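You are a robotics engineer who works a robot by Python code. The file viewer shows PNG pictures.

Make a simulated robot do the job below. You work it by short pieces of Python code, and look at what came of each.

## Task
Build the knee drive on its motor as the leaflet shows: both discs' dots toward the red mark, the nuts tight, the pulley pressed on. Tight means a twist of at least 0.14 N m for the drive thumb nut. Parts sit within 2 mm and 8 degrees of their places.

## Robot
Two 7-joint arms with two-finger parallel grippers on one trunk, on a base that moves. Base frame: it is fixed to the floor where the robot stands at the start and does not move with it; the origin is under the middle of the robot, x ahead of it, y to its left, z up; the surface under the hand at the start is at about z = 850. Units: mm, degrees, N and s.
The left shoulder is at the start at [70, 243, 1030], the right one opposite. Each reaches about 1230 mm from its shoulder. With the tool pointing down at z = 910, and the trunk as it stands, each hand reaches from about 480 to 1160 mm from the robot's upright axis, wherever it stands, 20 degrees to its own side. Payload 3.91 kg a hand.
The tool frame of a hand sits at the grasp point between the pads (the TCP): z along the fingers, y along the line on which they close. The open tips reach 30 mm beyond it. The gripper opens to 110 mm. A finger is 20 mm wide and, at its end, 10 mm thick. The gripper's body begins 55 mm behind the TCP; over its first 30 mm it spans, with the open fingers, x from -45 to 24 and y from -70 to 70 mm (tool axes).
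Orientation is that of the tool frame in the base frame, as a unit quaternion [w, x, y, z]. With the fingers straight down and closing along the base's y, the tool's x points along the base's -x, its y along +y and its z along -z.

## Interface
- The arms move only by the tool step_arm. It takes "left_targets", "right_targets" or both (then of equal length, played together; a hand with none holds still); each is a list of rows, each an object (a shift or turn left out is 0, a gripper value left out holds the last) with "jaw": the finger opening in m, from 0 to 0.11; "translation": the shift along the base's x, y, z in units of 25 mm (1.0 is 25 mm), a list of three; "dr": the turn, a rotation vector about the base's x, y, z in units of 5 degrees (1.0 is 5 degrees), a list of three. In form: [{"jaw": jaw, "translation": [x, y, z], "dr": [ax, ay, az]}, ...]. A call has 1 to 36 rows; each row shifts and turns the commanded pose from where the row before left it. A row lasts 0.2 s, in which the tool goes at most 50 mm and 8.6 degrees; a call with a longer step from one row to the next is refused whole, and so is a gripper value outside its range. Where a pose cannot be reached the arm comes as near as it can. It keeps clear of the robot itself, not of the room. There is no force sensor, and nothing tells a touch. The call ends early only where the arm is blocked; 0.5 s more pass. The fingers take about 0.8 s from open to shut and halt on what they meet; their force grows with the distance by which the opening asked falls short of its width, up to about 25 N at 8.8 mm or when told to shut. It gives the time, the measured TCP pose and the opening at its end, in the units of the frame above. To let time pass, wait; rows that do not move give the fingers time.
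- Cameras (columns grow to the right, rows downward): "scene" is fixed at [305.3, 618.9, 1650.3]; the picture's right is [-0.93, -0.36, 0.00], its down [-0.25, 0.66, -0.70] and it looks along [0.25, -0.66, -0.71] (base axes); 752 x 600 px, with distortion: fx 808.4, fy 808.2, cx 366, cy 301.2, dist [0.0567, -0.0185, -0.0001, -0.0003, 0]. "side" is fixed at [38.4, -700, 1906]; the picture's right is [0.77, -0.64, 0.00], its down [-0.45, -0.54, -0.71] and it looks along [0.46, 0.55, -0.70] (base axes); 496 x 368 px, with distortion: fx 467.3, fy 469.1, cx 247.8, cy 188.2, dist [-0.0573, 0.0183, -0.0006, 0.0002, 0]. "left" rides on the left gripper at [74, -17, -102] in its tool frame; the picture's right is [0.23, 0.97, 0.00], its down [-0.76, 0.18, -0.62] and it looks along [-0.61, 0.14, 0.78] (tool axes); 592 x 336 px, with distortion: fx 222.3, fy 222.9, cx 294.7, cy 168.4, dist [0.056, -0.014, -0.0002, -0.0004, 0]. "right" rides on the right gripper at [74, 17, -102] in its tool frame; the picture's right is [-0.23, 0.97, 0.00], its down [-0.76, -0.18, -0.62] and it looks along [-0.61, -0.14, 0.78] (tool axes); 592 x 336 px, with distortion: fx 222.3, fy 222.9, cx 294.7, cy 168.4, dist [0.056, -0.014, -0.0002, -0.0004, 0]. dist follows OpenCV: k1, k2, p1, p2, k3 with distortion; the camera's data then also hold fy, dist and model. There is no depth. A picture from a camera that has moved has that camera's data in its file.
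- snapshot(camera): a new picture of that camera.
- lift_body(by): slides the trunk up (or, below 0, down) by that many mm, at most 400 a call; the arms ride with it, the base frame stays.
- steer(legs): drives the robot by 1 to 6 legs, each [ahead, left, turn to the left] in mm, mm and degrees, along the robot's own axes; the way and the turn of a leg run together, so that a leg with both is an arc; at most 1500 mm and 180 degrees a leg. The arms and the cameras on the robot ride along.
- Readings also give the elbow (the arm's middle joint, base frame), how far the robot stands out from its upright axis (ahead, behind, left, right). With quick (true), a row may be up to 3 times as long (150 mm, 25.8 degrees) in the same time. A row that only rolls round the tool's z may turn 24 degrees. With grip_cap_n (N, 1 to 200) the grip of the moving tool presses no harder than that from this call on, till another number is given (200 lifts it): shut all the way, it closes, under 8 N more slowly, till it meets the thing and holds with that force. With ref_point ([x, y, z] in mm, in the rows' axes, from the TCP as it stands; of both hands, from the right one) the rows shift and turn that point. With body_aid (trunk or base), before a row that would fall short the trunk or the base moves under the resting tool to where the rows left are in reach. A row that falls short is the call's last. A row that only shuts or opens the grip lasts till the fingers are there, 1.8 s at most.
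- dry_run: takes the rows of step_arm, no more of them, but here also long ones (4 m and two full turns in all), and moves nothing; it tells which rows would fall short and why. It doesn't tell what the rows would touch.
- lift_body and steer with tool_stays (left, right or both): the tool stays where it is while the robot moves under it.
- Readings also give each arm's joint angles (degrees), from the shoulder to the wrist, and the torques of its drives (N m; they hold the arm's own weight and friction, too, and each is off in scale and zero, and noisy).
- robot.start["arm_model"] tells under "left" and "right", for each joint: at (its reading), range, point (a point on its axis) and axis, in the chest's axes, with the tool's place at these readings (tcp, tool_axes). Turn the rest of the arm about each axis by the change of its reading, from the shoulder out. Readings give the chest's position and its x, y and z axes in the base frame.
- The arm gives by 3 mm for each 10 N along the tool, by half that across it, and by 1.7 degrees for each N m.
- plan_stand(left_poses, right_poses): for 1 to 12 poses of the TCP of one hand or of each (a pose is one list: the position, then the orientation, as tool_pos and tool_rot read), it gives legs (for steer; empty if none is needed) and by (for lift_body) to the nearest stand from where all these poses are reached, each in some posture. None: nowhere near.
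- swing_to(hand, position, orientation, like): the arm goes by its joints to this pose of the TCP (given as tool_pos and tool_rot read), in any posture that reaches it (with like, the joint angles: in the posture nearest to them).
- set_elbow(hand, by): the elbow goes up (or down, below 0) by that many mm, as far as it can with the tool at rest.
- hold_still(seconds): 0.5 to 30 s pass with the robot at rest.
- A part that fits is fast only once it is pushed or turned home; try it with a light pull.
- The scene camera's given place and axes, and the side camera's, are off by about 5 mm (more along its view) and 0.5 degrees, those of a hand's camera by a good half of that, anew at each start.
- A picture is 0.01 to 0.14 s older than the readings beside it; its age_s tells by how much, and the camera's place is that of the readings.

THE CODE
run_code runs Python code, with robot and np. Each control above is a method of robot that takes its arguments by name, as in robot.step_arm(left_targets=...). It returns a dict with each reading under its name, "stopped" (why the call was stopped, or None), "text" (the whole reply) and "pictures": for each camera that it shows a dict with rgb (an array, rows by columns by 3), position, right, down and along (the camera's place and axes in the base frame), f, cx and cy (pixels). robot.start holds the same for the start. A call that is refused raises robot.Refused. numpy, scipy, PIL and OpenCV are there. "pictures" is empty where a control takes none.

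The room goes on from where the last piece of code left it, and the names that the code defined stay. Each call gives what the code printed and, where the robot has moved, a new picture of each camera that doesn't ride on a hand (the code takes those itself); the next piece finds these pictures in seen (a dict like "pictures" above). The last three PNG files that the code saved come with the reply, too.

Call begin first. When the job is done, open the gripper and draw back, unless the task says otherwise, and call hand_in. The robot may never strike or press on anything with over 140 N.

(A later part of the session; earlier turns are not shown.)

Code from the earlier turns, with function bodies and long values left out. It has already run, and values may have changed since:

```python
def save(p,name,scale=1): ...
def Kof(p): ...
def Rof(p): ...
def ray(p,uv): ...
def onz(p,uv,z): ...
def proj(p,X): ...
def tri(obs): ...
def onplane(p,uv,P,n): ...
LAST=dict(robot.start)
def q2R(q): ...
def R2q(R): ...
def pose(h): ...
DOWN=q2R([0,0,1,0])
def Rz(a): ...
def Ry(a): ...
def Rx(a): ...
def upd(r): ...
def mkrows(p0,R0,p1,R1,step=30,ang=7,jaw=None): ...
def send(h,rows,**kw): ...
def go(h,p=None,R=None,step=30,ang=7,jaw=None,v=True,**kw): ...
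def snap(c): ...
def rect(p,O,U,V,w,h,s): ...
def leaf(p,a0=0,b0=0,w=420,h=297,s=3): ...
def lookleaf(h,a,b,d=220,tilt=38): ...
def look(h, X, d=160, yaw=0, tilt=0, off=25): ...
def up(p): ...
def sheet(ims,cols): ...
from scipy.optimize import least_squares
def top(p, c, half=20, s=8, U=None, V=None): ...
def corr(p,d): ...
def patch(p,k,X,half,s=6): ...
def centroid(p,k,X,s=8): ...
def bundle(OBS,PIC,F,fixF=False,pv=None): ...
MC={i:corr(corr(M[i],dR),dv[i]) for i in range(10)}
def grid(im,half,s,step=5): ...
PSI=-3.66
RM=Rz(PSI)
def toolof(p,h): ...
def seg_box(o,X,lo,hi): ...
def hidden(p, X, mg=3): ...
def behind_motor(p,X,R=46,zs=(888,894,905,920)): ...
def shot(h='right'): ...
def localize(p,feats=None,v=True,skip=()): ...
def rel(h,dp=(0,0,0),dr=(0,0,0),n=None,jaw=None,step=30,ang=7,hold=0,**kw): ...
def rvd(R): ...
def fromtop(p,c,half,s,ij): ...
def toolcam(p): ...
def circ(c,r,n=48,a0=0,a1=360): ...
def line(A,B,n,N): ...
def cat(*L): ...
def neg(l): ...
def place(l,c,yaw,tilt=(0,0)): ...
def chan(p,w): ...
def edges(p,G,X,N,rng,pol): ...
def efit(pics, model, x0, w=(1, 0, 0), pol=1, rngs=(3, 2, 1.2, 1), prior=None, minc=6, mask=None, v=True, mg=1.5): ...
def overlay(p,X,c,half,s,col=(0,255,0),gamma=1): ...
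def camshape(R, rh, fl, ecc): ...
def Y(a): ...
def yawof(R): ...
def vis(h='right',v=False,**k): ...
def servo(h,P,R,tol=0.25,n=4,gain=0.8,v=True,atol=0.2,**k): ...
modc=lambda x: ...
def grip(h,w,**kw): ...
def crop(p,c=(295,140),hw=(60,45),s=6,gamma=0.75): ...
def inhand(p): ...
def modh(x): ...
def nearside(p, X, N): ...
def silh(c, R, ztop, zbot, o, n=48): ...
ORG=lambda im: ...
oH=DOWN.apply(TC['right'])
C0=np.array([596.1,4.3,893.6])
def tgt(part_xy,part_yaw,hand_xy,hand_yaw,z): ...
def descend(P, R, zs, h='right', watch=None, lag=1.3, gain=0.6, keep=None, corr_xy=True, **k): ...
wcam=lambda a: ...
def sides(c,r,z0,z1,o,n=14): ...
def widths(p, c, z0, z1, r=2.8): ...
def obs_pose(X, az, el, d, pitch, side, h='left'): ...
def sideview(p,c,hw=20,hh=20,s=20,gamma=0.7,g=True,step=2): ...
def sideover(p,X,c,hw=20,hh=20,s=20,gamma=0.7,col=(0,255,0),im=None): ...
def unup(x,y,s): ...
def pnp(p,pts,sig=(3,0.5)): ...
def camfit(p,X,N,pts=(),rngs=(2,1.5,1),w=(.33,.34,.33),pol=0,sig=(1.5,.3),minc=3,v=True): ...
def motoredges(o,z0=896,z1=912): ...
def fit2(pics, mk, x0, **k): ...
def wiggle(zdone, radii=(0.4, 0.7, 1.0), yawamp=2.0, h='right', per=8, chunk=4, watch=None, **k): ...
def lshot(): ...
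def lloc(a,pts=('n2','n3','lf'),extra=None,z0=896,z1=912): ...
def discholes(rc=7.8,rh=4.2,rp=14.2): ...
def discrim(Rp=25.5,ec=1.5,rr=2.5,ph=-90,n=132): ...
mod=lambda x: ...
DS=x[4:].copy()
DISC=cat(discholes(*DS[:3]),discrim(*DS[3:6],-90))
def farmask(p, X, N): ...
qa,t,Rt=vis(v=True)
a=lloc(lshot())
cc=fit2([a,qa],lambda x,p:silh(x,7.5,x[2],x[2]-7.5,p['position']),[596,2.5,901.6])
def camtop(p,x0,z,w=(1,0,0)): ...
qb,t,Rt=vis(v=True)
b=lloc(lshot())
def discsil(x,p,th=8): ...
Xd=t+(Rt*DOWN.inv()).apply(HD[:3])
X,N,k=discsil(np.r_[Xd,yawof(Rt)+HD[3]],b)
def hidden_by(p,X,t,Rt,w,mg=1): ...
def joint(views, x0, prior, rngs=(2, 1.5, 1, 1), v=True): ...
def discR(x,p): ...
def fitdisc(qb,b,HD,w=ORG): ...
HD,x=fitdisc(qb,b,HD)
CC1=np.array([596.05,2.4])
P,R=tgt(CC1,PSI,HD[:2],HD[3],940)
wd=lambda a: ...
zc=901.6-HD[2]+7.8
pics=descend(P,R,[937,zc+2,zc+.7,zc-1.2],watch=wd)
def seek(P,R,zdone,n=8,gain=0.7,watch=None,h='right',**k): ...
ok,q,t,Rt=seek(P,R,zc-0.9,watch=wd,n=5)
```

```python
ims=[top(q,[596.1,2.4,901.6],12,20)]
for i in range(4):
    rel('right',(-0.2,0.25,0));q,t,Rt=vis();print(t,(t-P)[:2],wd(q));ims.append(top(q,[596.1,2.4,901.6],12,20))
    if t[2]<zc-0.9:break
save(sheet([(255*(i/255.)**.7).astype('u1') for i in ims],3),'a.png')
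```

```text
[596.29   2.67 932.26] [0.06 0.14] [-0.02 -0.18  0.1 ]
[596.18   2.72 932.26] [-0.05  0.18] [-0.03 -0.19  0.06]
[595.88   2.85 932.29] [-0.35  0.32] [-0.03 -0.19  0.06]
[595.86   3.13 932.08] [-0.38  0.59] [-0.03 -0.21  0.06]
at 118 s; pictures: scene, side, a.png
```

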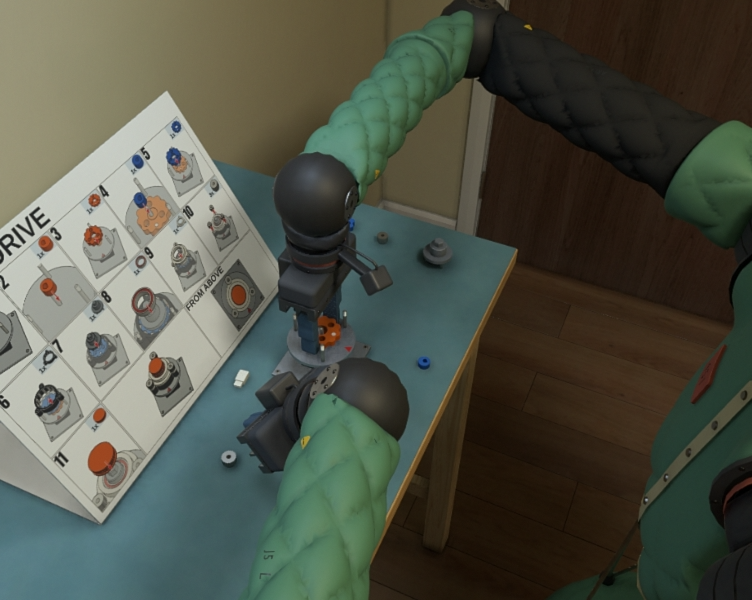

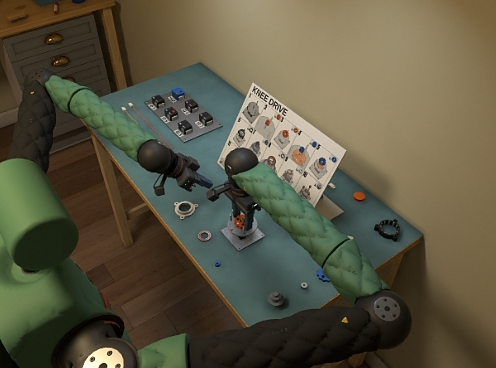

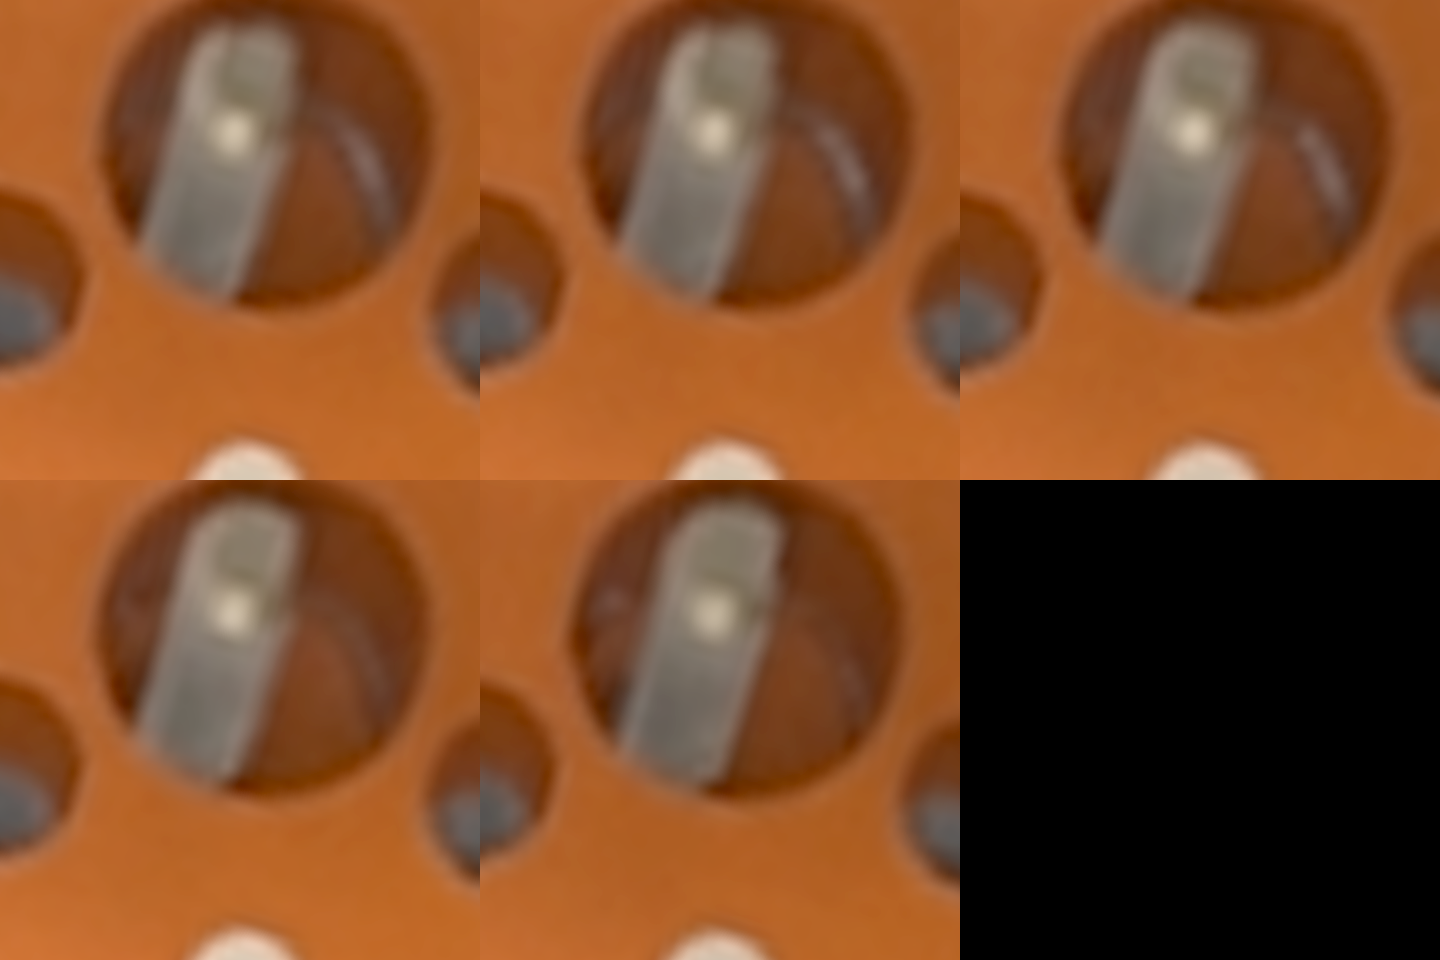

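```python
for i in range(2):
    rel('right',(0,0,-1));q,t,Rt=vis();print(t,(t-P)[:2],wd(q))
save((255*(top(q,[596.1,2.4,901.6],14,25)/255.)**.7).astype('u1'),'a.png')
```

```text
[595.66   3.71 929.89] [-0.57  1.18] [-0.02 -0.2   0.04]
[595.77   3.7  929.61] [-0.47  1.17] [-0.02 -0.22  0.1 ]
at 119 s; pictures: scene, side, a.png
```

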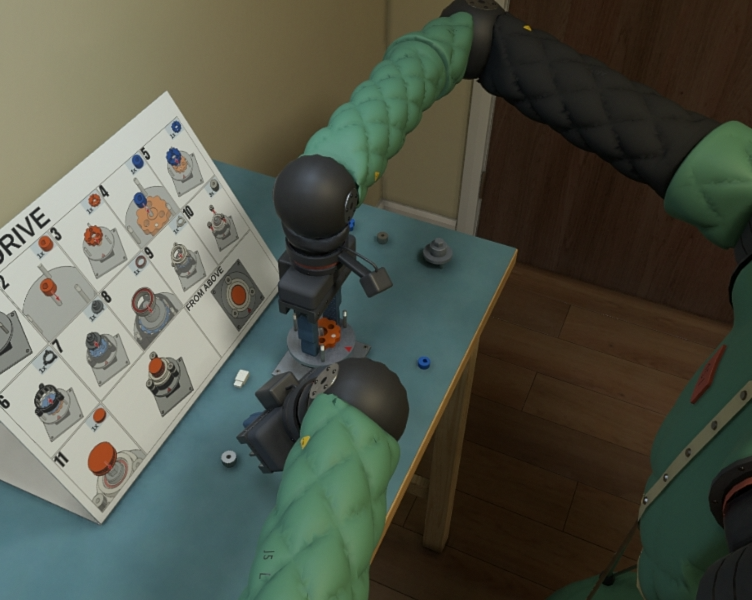

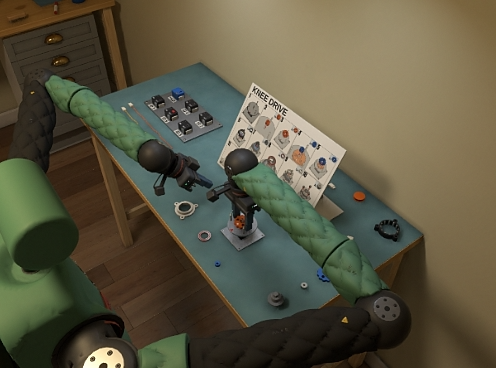

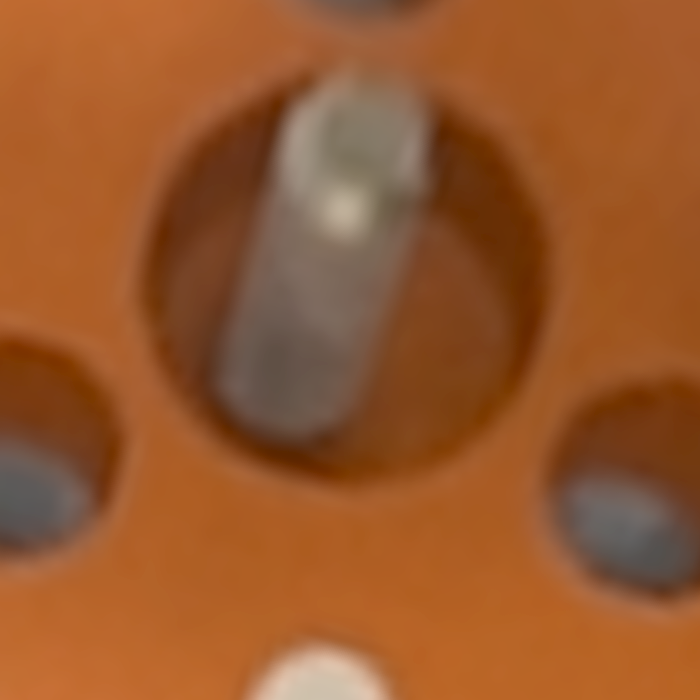

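```python
ECC=1.45
CC1=(C0+RM.apply([0,-ECC,0]))[:2];CC2=(C0+RM.apply([0,ECC,0]))[:2]
P,R=tgt(CC1,PSI,(-0.1,-0.18),0.1,925)
pics=descend(P,R,[928,926.3,925,924],watch=wd,gain=0.5,lag=1.6)
q,t,Rt=vis();print(t,yawof(Rt))
```

```text
z cmd 928.0 lag -0.32 xy err [-0.16  0.32] rot [ 0.04 -0.31  0.12] w 47.4 [ 0.01 -0.19  0.1 ]
z cmd 926.3 lag -0.16 xy err [-0.96  0.41] rot [ 0.   -0.34  0.07] w 47.4 [-0.02 -0.18  0.01]
z cmd 925.0 lag -0.23 xy err [-0.22 -0.24] rot [ 0.05 -0.32  0.07] w 47.4 [-0.03 -0.19  0.05]
z cmd 924.0 lag 0.75 xy err [0.14 0.09] rot [-0.02 -0.17  0.04] w 47.4 [-0.03 -0.19  0.08]
[596.26   3.12 924.75] -3.7181907467963926
at 121 s; pictures: scene, side
```

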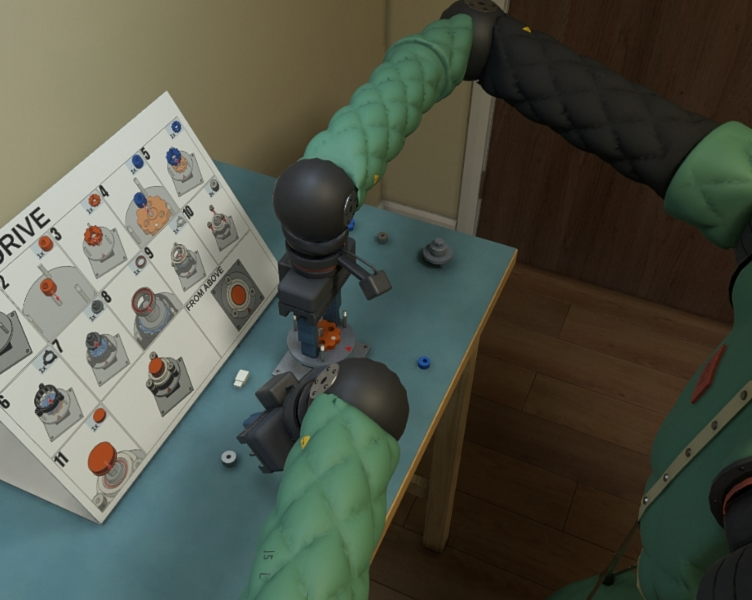

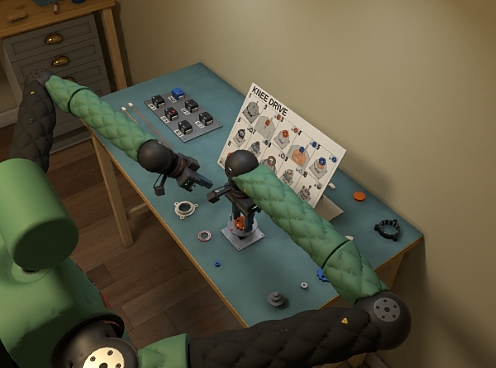

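```python
grip('right',58)
rel('right',(0,0,45),step=12)
q,t,Rt=vis(v=True)
x=efit([q],lambda x:place(DISC,x[:3],x[3]),[*CC1,901.6,PSI],w=ORG,mask=farmask,minc=4);print('rel motor',RM.inv().apply(x[:3]-C0),x[3]-PSI)
im1=top(q,[596.1,4.3,901.6],45,8)
p,R=look('right',[471,-38,858],160,0,5,14);print(p)
rel('right',(0,0,10))
print(robot.dry_run(right_targets=mkrows(*pose('right'),p+[0,0,60],R)+[{'translation':[0,0,-2.4]}])['text'])
go('right',p+[0,0,60],R,jaw=40);go('right',p,R,step=15)
V3=localize(shot());print(LAST['right_joint angles'])
save(np.hstack([im1,grid(top(V3,[471,-38,857.7],12,30),12,30,2)]),'a.png');save(V3,'b.png',2)
```

```text
width 57.9
loc d [-0.33  0.13 -0.83  0.04 -0.03 -0.06] {'tri': 0.04, 'sFL': 0.1, 'sFR': 0.05, 'bdot': 0.04, 'n2': 0.06, 'n3': 0.03}
fit [596.77   2.66 900.58  -3.55] n 104 mad 0.088
rel motor [ 0.77 -1.6   6.98] 0.11393742373631666
[510.92 -39.08 907.18]
every row is in reach
right at [511.5 -39.1 967.8] err [ 0.58 -0.02  0.62] rot err [-0.1   0.04  0.23] w 39.8
right at [510.2 -40.6 907.9] err [-0.72 -1.52  0.72] rot err [-0.12 -0.19 -0.22] w 39.8
loc d [ 1.88  1.72  0.33 -0.08  0.05 -0.07] {'sFL': 0.09, 'sFR': 0.08, 'brg': 0.03}
[92.2, 36.9, -82.2, 131.5, -78.3, 95.3, -84.3]
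at 127 s; pictures: scene, side, a.png, b.png
```

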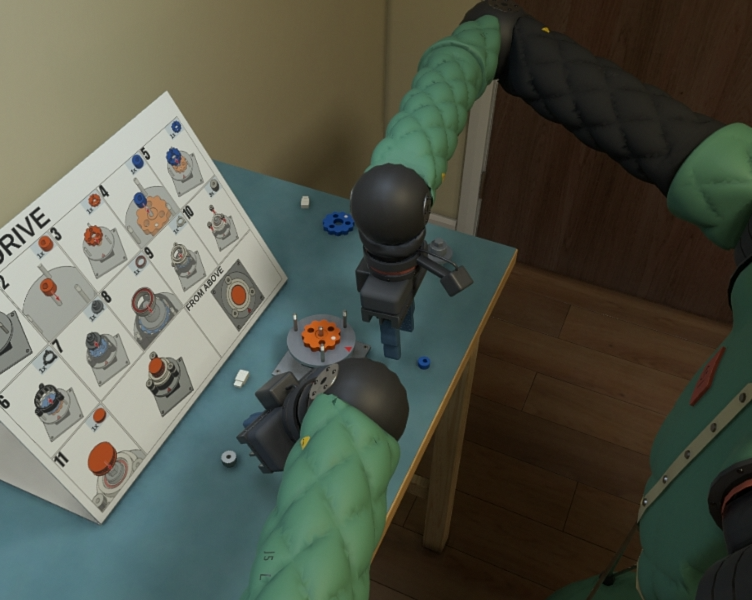

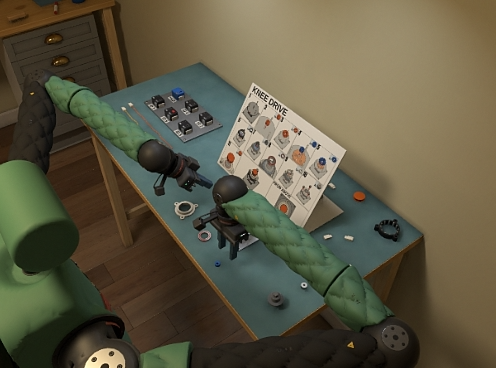

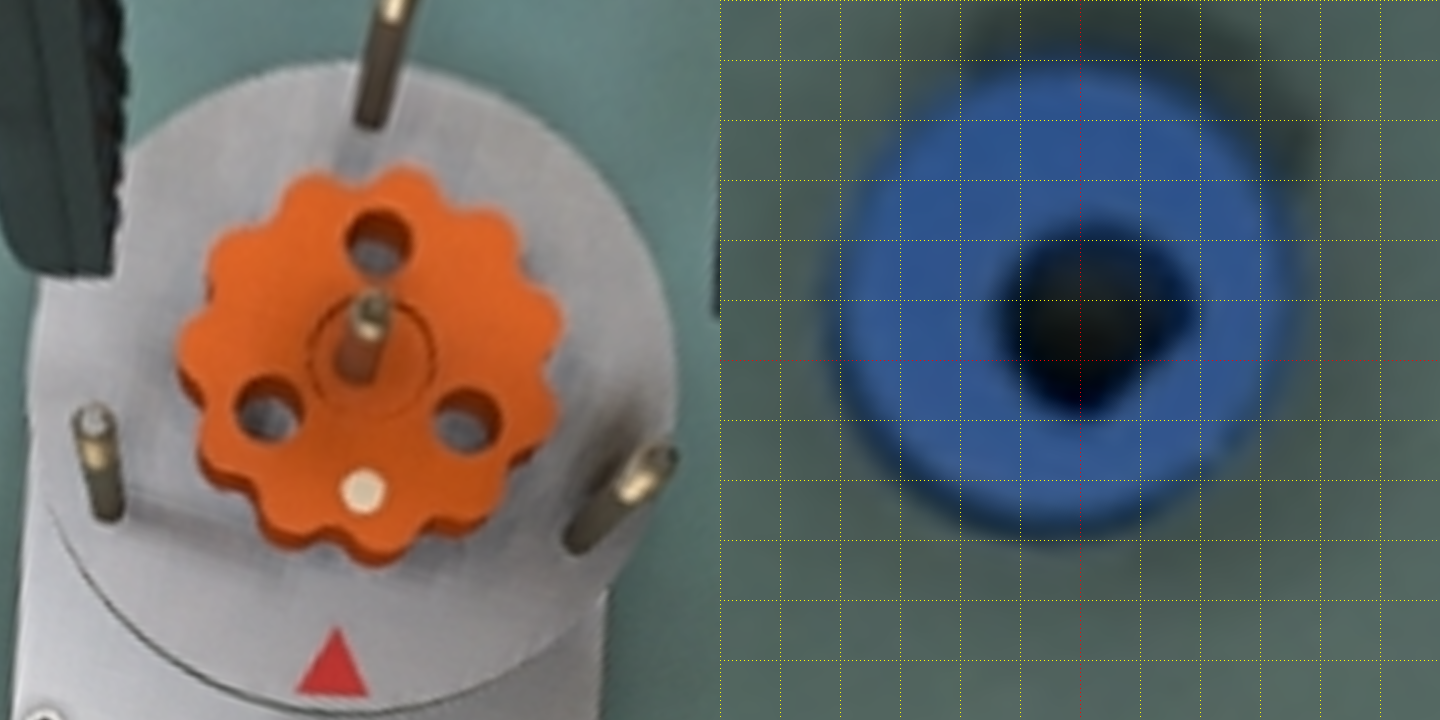

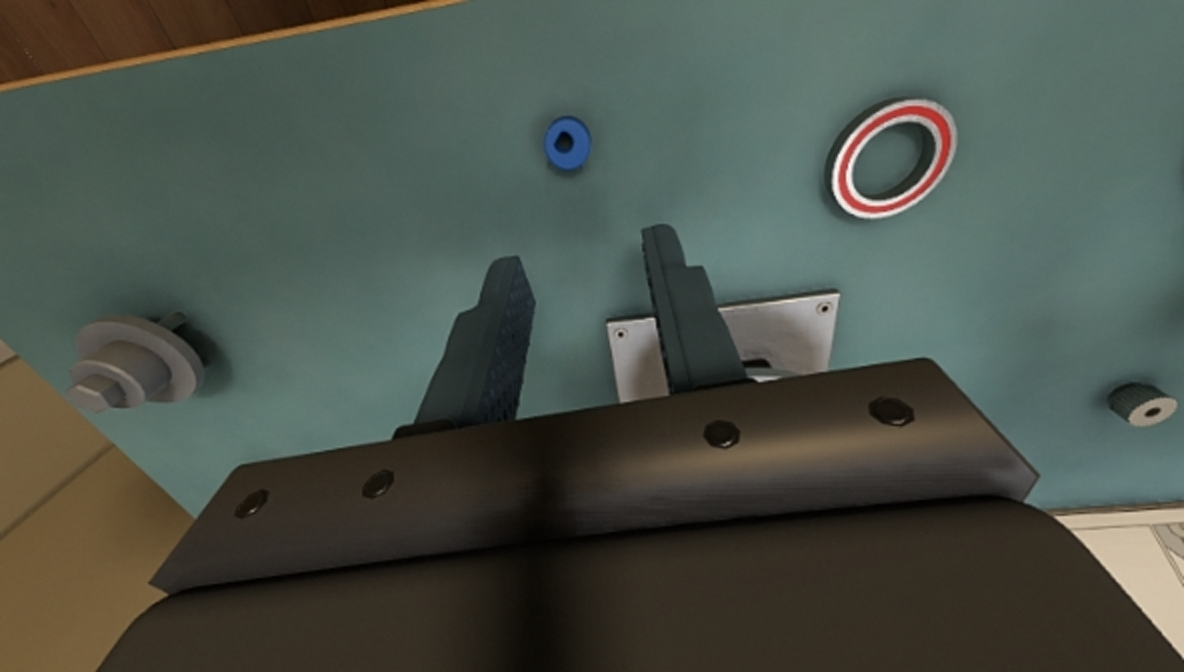

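```python
x=efit([q],lambda x:place(DISC,[x[0],x[1],901.55],x[2]),[*CC1,PSI],w=ORG,mask=farmask,minc=4);print('orange disc rel motor',RM.inv().apply([x[0],x[1],0]-C0),x[2]-PSI)
BLU=lambda im:im[...,2]-0.5*im[...,1]-0.5*im[...,0]
mod=lambda x:place(camshape(*x[4:8]),x[:3],x[3])
x=efit([V3,MC[5],MC[9]],mod,[473.4,-37.6,857.8,-132,7.5,3.2,2.2,-1.4],w=(0,0,1),prior=[9,9,.1,99,9,9,9,9])
x=efit([V3],mod,x,w=(0,0,1),prior=[9,9,.001,99,9,9,9,9])
x2=efit([V3],mod,x,w=BLU,prior=[9,9,.001,99,9,9,9,9])
BC=x.copy();BCS=(7.5,3.2,2.23,-1.42)
im=overlay(V3,mod(x)[0],x[:3],12,25)
P=np.array([BC[0],BC[1],900]);R=Y(-80)
go('right',P+[0,0,10],R,jaw=28,step=15)
servo('right',P,R,n=2)
pics=descend(P,R,[890,884,881.5],lag=2)
q=pics[-1];t,Rt=toolof(q,'right');localize(q)
ztb=857.8-t[2]
x=efit([inhand(q)],lambda x:silh(x,7.5,ztb,ztb-7.7,oH),[0,0],w=BLU,minc=3,mg=.5)
save(np.hstack([im,overlay(inhand(q),place(camshape(*BCS),[x[0],x[1],ztb],BC[3]-yawof(Rt))[0],[0,0,ztb],12,25,gamma=.7)]),'a.png')
```

```text
fit [596.29   2.84  -3.51] n 105 mad 0.103
orange disc rel motor [   0.28   -1.45 -893.6 ] 0.15427219107715606
fit [ 473.69  -37.32  857.74 -138.19    7.07    3.23    2.25   -1.94] n 232 mad 0.113
fit [ 473.3   -37.43  857.74 -131.61    7.33    3.22    2.36   -1.49] n 80 mad 0.113
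fit [ 473.23  -37.49  857.74 -135.81    7.71    2.89    2.17   -1.41] n 80 mad 0.092
right at [472.3 -35.8 909.4] err [-1.    1.63 -0.6 ] rot err [-0.16 -0.01  0.3 ] w 27.3
servo 2 left over [-0.5  -0.7  -0.91] [ 0.29 -0.1   0.18]
z cmd 890.0 lag 0.72 xy err [ 0.68 -0.16] rot [-0.31  0.14 -0.19] w 27.3 
z cmd 884.0 lag 0.55 xy err [0.59 0.23] rot [-0.6   0.47 -0.49] w 27.3 
z cmd 881.5 lag 0.30 xy err [-0.07  0.39] rot [-0.25  0.1  -0.15] w 27.3 
loc d [-0.03 -0.02  0.02 -0.01  0.02 -0.01] {'tri': 0.01, 'sFR': 0.01, 'n2': 0.0}
fit [0.72 0.11] n 48 mad 0.111
at 133 s; pictures: scene, side, a.png
```

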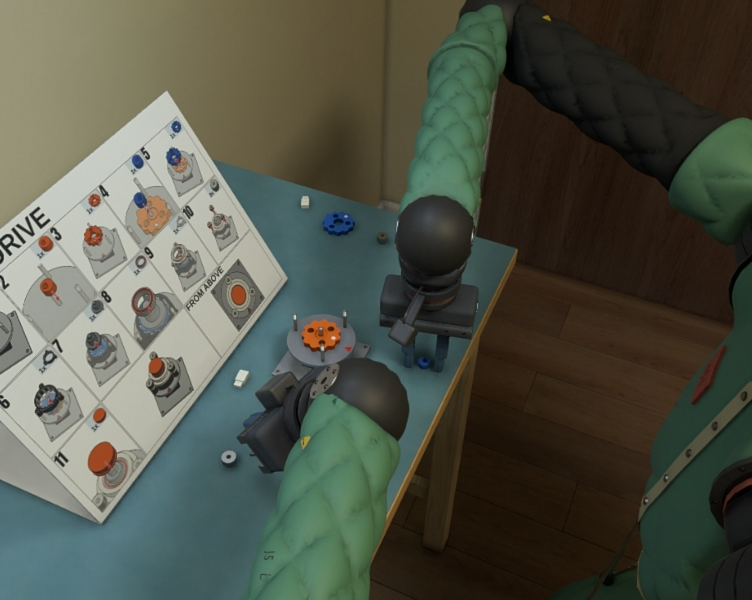

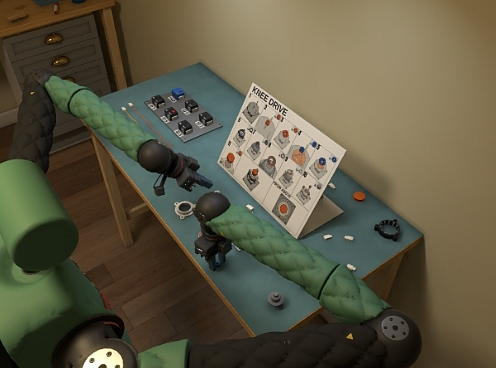

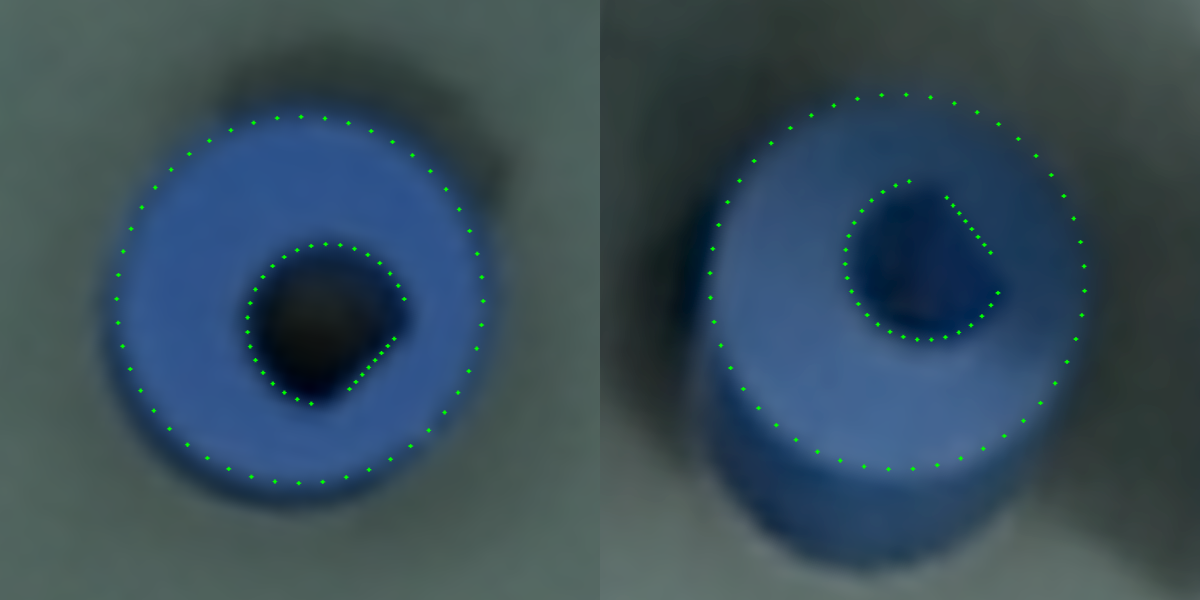

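```python
grip('right',0,grip_cap_n=20)
rel('right',(0,0,25),step=10)
go('right',[480,-38,975],Y(-41))
go('right',[596,4,975],Y(-41))
go('right',[595.5,5.5,953],Y(-41),step=12)
qb,t,Rt=vis(v=True);b=lloc(lshot())
def fitcyl(qb,b,r,zt0,th,w,mc=4):
    t,Rt=toolof(qb,'right')
    def mk(x,p):
        X,N=silh(x,r,x[2],x[2]-x[3],p['position']);return X,N,~hidden_by(p,X,t,Rt,qb['w'],1) if p['hand']=='left' else np.ones(len(X),bool)
    x=joint([(qb,mk,w,1,mc),(b,mk,w,1,mc)],[t[0],t[1],t[2]+zt0,th],[9,9,9,.3],rngs=(2.5,1.5,1,1))
    h=(Rt*DOWN.inv()).inv().apply(x[:3]-t);print('in hand',h);return h,x
h,x=fitcyl(qb,b,7.5,ztb,7.6,BLU,3)
def mh(y): 
    X,N=place(camshape(*BCS),[y[0],y[1],h[2]],y[2]);k=np.r_[48:80];return X[k],N[k]
y=efit([inhand(qb)],mh,[h[0],h[1],-52],w=(.3,.6,.1),mask=lambda p,X,N:N[:,0]>0.3,prior=[.1,.1,20],mg=0,rngs=(1.5,1,1),minc=2)
save(np.hstack([overlay(inhand(qb),place(camshape(*BCS),h,-52.5)[0],[0,0,h[2]],12,25,gamma=.6),sideover(b,silh(x,7.5,x[2],x[2]-x[3],b['position'])[0],[596,4.3,922],15,15,20)]),'a.png')
```

```text
width 14.4
right at [479.7 -39.8 974.2] err [-0.3 -1.8 -0.8] rot err [-0.03  0.25  0.14] w 14.4
right at [595.8   4.  976.1] err [-0.2  0.   1.1] rot err [ 0.15  0.07 -0.07] w 14.4
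right at [597.9   5.7 953.1] err [2.4 0.2 0.1] rot err [ 0.15  0.07 -0.07] w 14.4
loc d [-0.46 -0.3  -0.48 -0.02 -0.05 -0.04] {'tri': 0.07, 'sFL': 0.04, 'sFR': 0.05, 'sBL': 0.02, 'n2': 0.03}
camfit [-0.11 -0.03 -0.08 -0.02  0.02  0.01] n 56 mad 0.25233568565704156 pts [-0.19  0.08  0.05 -0.04  0.01 -0.01]
joint [596.37   6.31 929.1    7.26] [25, 34] mad 0.108
in hand [  0.26   0.18 -23.83]
fit [  0.23   0.23 -55.66] n 11 mad 0.169
at 139 s; pictures: scene, side, a.png
```

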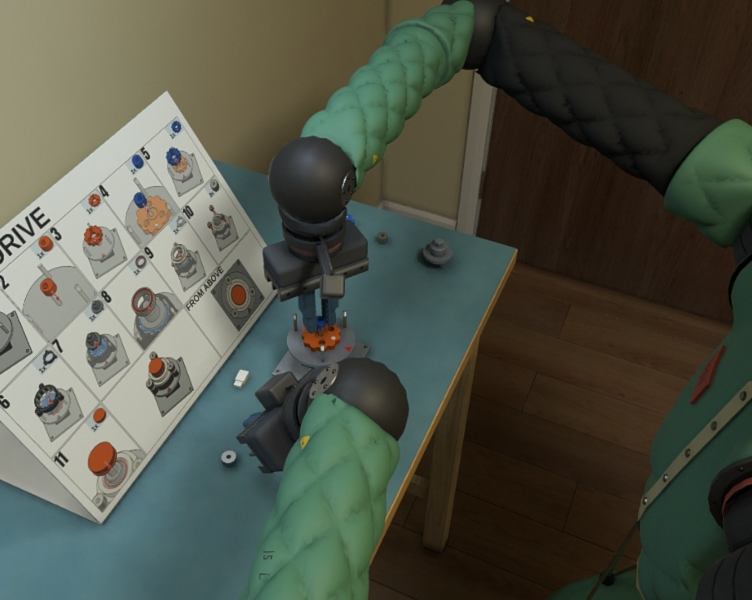

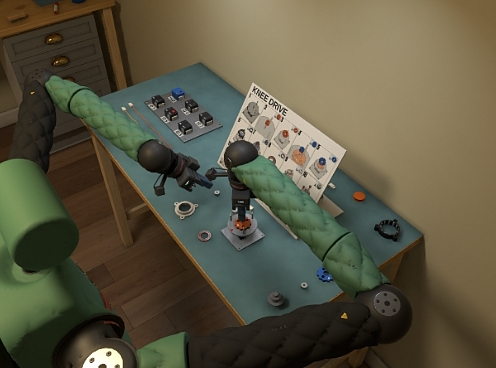

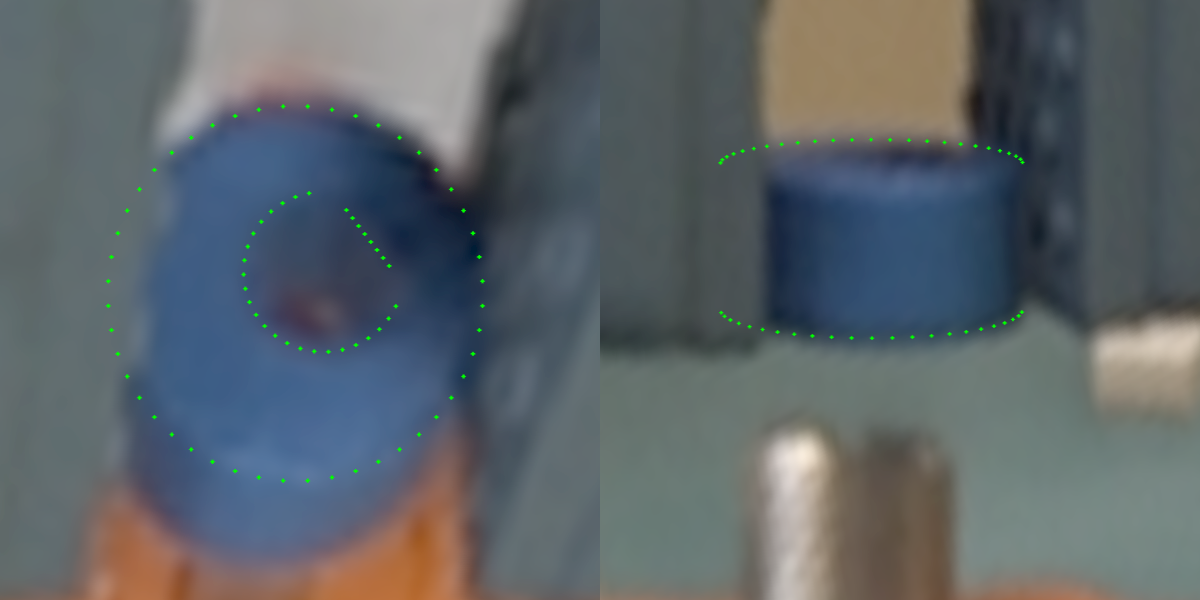

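```python
ztb=h[2]
wb=lambda a:efit([inhand(a)],lambda x:silh(x,7.5,ztb,ztb-7.5,oH),[0.3,0.18],w=BLU,prior=[9,9],mg=0.5,rngs=(2,1.5,1),minc=3,v=False)
P,R=tgt(C0,PSI-90,(1.17,-0.95),-53,950);print(P,yawof(R))
servo('right',P,R,n=2)
zc=946.7
pics=descend(P,R,[zc+2,zc+1,zc-0.2,zc-1.8],watch=wb,lag=3)
ok,q,t,Rt=seek(P,R,zc-0.9,watch=wb,n=2)
if not ok: ok,q,t,Rt=wiggle(zc-0.9,watch=wb,radii=(0.6,0.9,1.2))
print(ok);save(crop(q,hw=(40,40),s=8),'a.png')
```

```text
[595.83   5.78 950.  ] -40.66
servo 2 left over [-0.25 -0.13  0.23] [ 0.22  0.32 -0.22]
z cmd 948.7 lag 0.28 xy err [-0.33 -0.53] rot [-0.32 -0.43  0.19] w 14.4 [0.4  0.18]
z cmd 947.7 lag 0.88 xy err [-0.35 -0.33] rot [-0.34 -0.42  0.18] w 14.4 [0.38 0.21]
z cmd 946.5 lag 0.91 xy err [-0.28  0.32] rot [-0.35 -0.45  0.19] w 14.4 [0.42 0.19]
z cmd 944.9 lag 1.62 xy err [-0.02  0.52] rot [-0.4  -0.45  0.2 ] w 14.4 [0.39 0.06]
seek z 945.92 xy err [0.05 0.3 ] [0.42 0.16]
seek z 945.91 xy err [0.05 0.31] [0.44 0.15]
off [-0.42  0.42] -0.8 at [596.05   5.99 944.57] yaw -41.2 [0.45 0.07]
done at [595.94   5.86 945.12] yaw -41.0
True
at 144 s; pictures: scene, side, a.png
```

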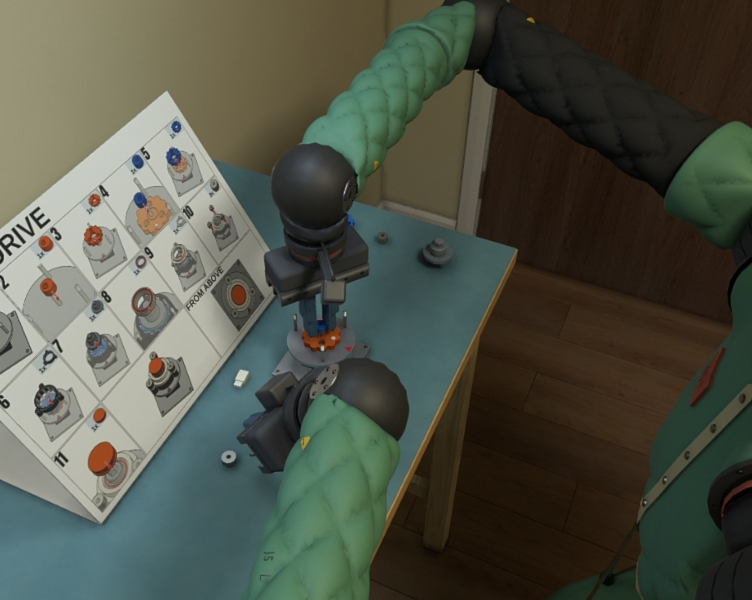

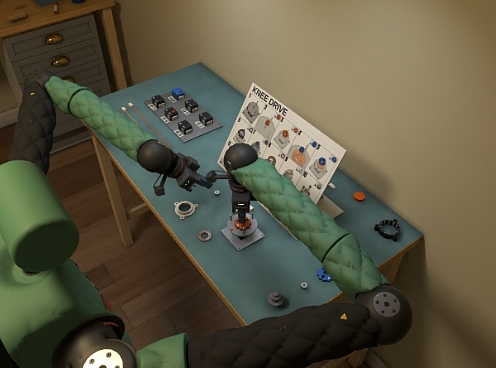

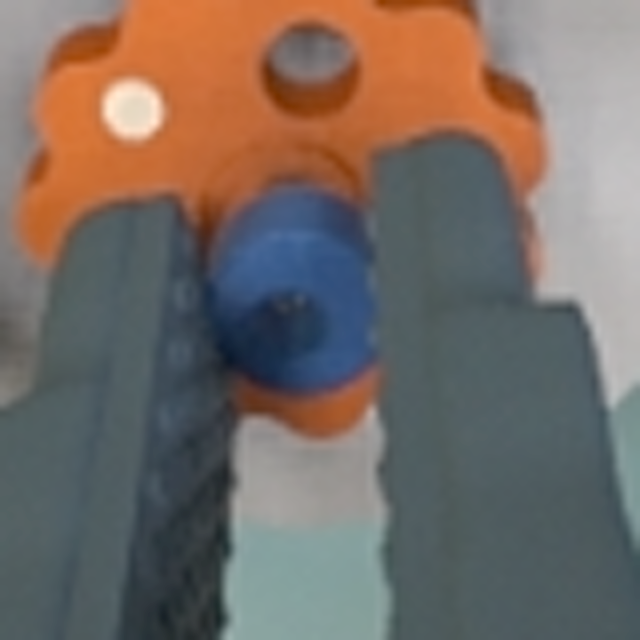

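```python
pics=descend(P,R,[942.5,940,937.5,935,933.5,932.3],watch=wb,gain=0.3,lag=1.8)
q,t,Rt=vis()
if t[2]<933.9:
    rel('right',(0,0,-1));print(vis()[1]);rel('right',(0,0,1.5))
    grip('right',22);rel('right',(0,0,42),step=12)
    q,t,Rt=vis(v=True);a=lloc(lshot(),z0=903,z1=914)
    x=fit2([a,q],lambda x,p:silh(x,7.5,x[2],x[2]-7.6,p['position']),[596.2,5.8,909.4],w=BLU,minc=3)
    print(RM.inv().apply(x[:3]-C0));CB=x.copy()
    save(np.hstack([top(q,[C0[0],C0[1],909.4],32,10),sideview(a,[596.1,4.3,905],28,20,16)[0]]),'a.png')
```

```text
z cmd 942.5 lag 0.78 xy err [0.2  0.06] rot [-0.04 -0.06 -0.06] w 14.4 [0.45 0.07]
z cmd 940.0 lag 0.10 xy err [0.09 0.04] rot [-0.04 -0.15 -0.04] w 14.4 [ 0.51 -0.15]
z cmd 937.5 lag 0.53 xy err [0.23 0.01] rot [ 0.   -0.05 -0.05] w 14.4 [0.43 0.  ]
z cmd 935.0 lag 0.86 xy err [0.25 0.16] rot [-0.09 -0.04 -0.06] w 14.4 [ 0.48 -0.05]
z cmd 933.5 lag 1.24 xy err [0.15 0.07] rot [-0.05 -0.1  -0.05] w 14.4 [0.48 0.09]
z cmd 932.3 lag 0.87 xy err [ 0.11 -0.07] rot [ 0.03 -0.16 -0.03] w 14.4 [ 0.48 -0.01]
[595.94   5.7  932.86]
width 22.3
loc d [-0.7  -0.09  0.35 -0.01 -0.05 -0.08] {'tri': 0.0, 'sFL': 0.08, 'sFR': 0.05, 'sBL': 0.06, 'n2': 0.07}
camfit [-0.06 -0.01 -0.02 -0.01  0.01  0.  ] n 57 mad 0.19419205769424072 pts [-0.1   0.04  0.01 -0.02  0.07  0.01]
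fit2 [596.35   5.43 909.24] [29, 48] mad 0.122
[ 0.18  1.15 15.64]
at 150 s; pictures: scene, side, a.png
```

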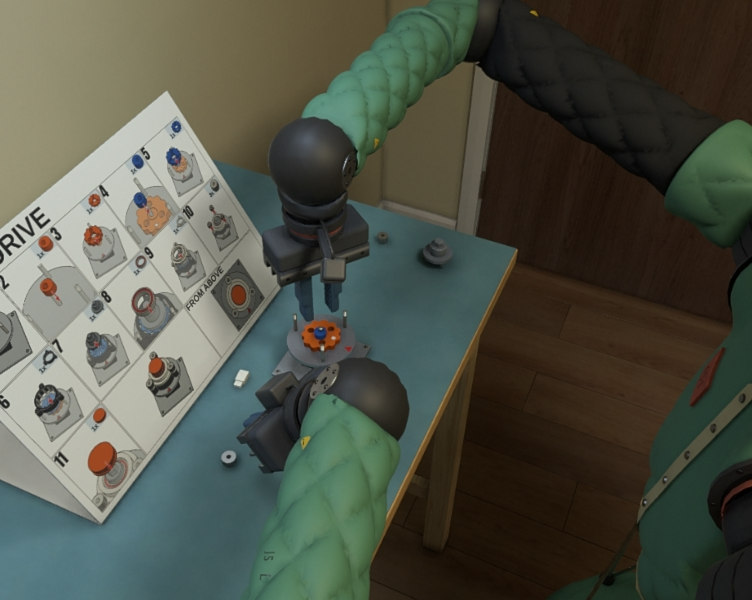

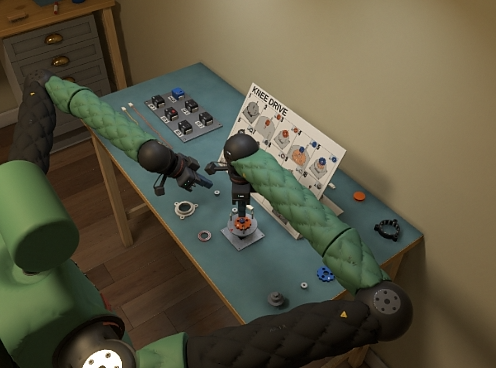

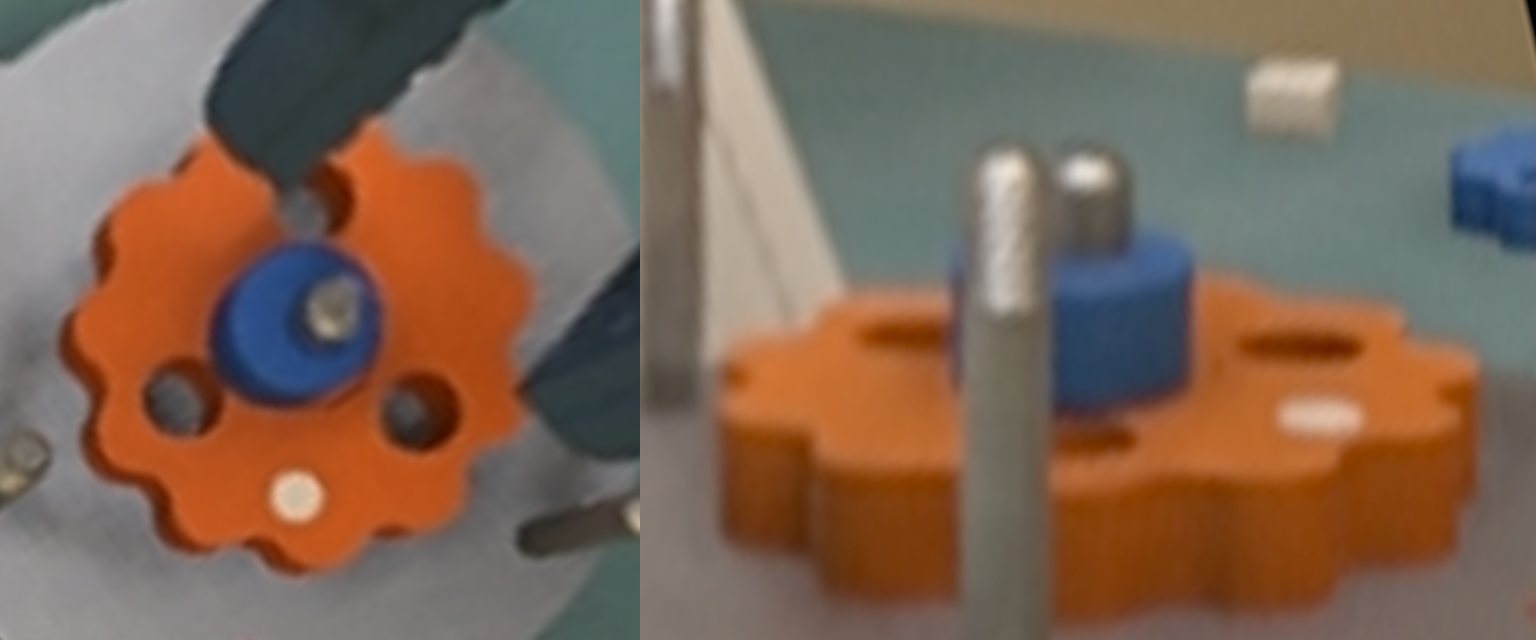

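```python
rel('right',(0,0,10))
go('right',[640,-200,975],Y(30),jaw=62)
qc=shot()
go('right',[700,-235,935],Y(55))
qd=shot();print(LAST['right_joint angles'])
save(qc,'b.png',2);save(qd,'c.png',2)
save(grid(top(qd,[680,-255,858],32,12),32,12,5),'a.png')
```

```text
right at [ 642.2 -199.2  976.4] err [2.2 0.8 1.4] rot err [0.22 0.06 0.02] w 62.7
right at [ 696.  -236.5  936. ] err [-4.  -1.5  1. ] rot err [-0.2  -0.11 -1.  ] w 62.7
[87.8, 52.5, -75.5, 114.7, -86.4, 102.0, -171.8]
at 155 s; pictures: scene, side, b.png, c.png, a.png
```

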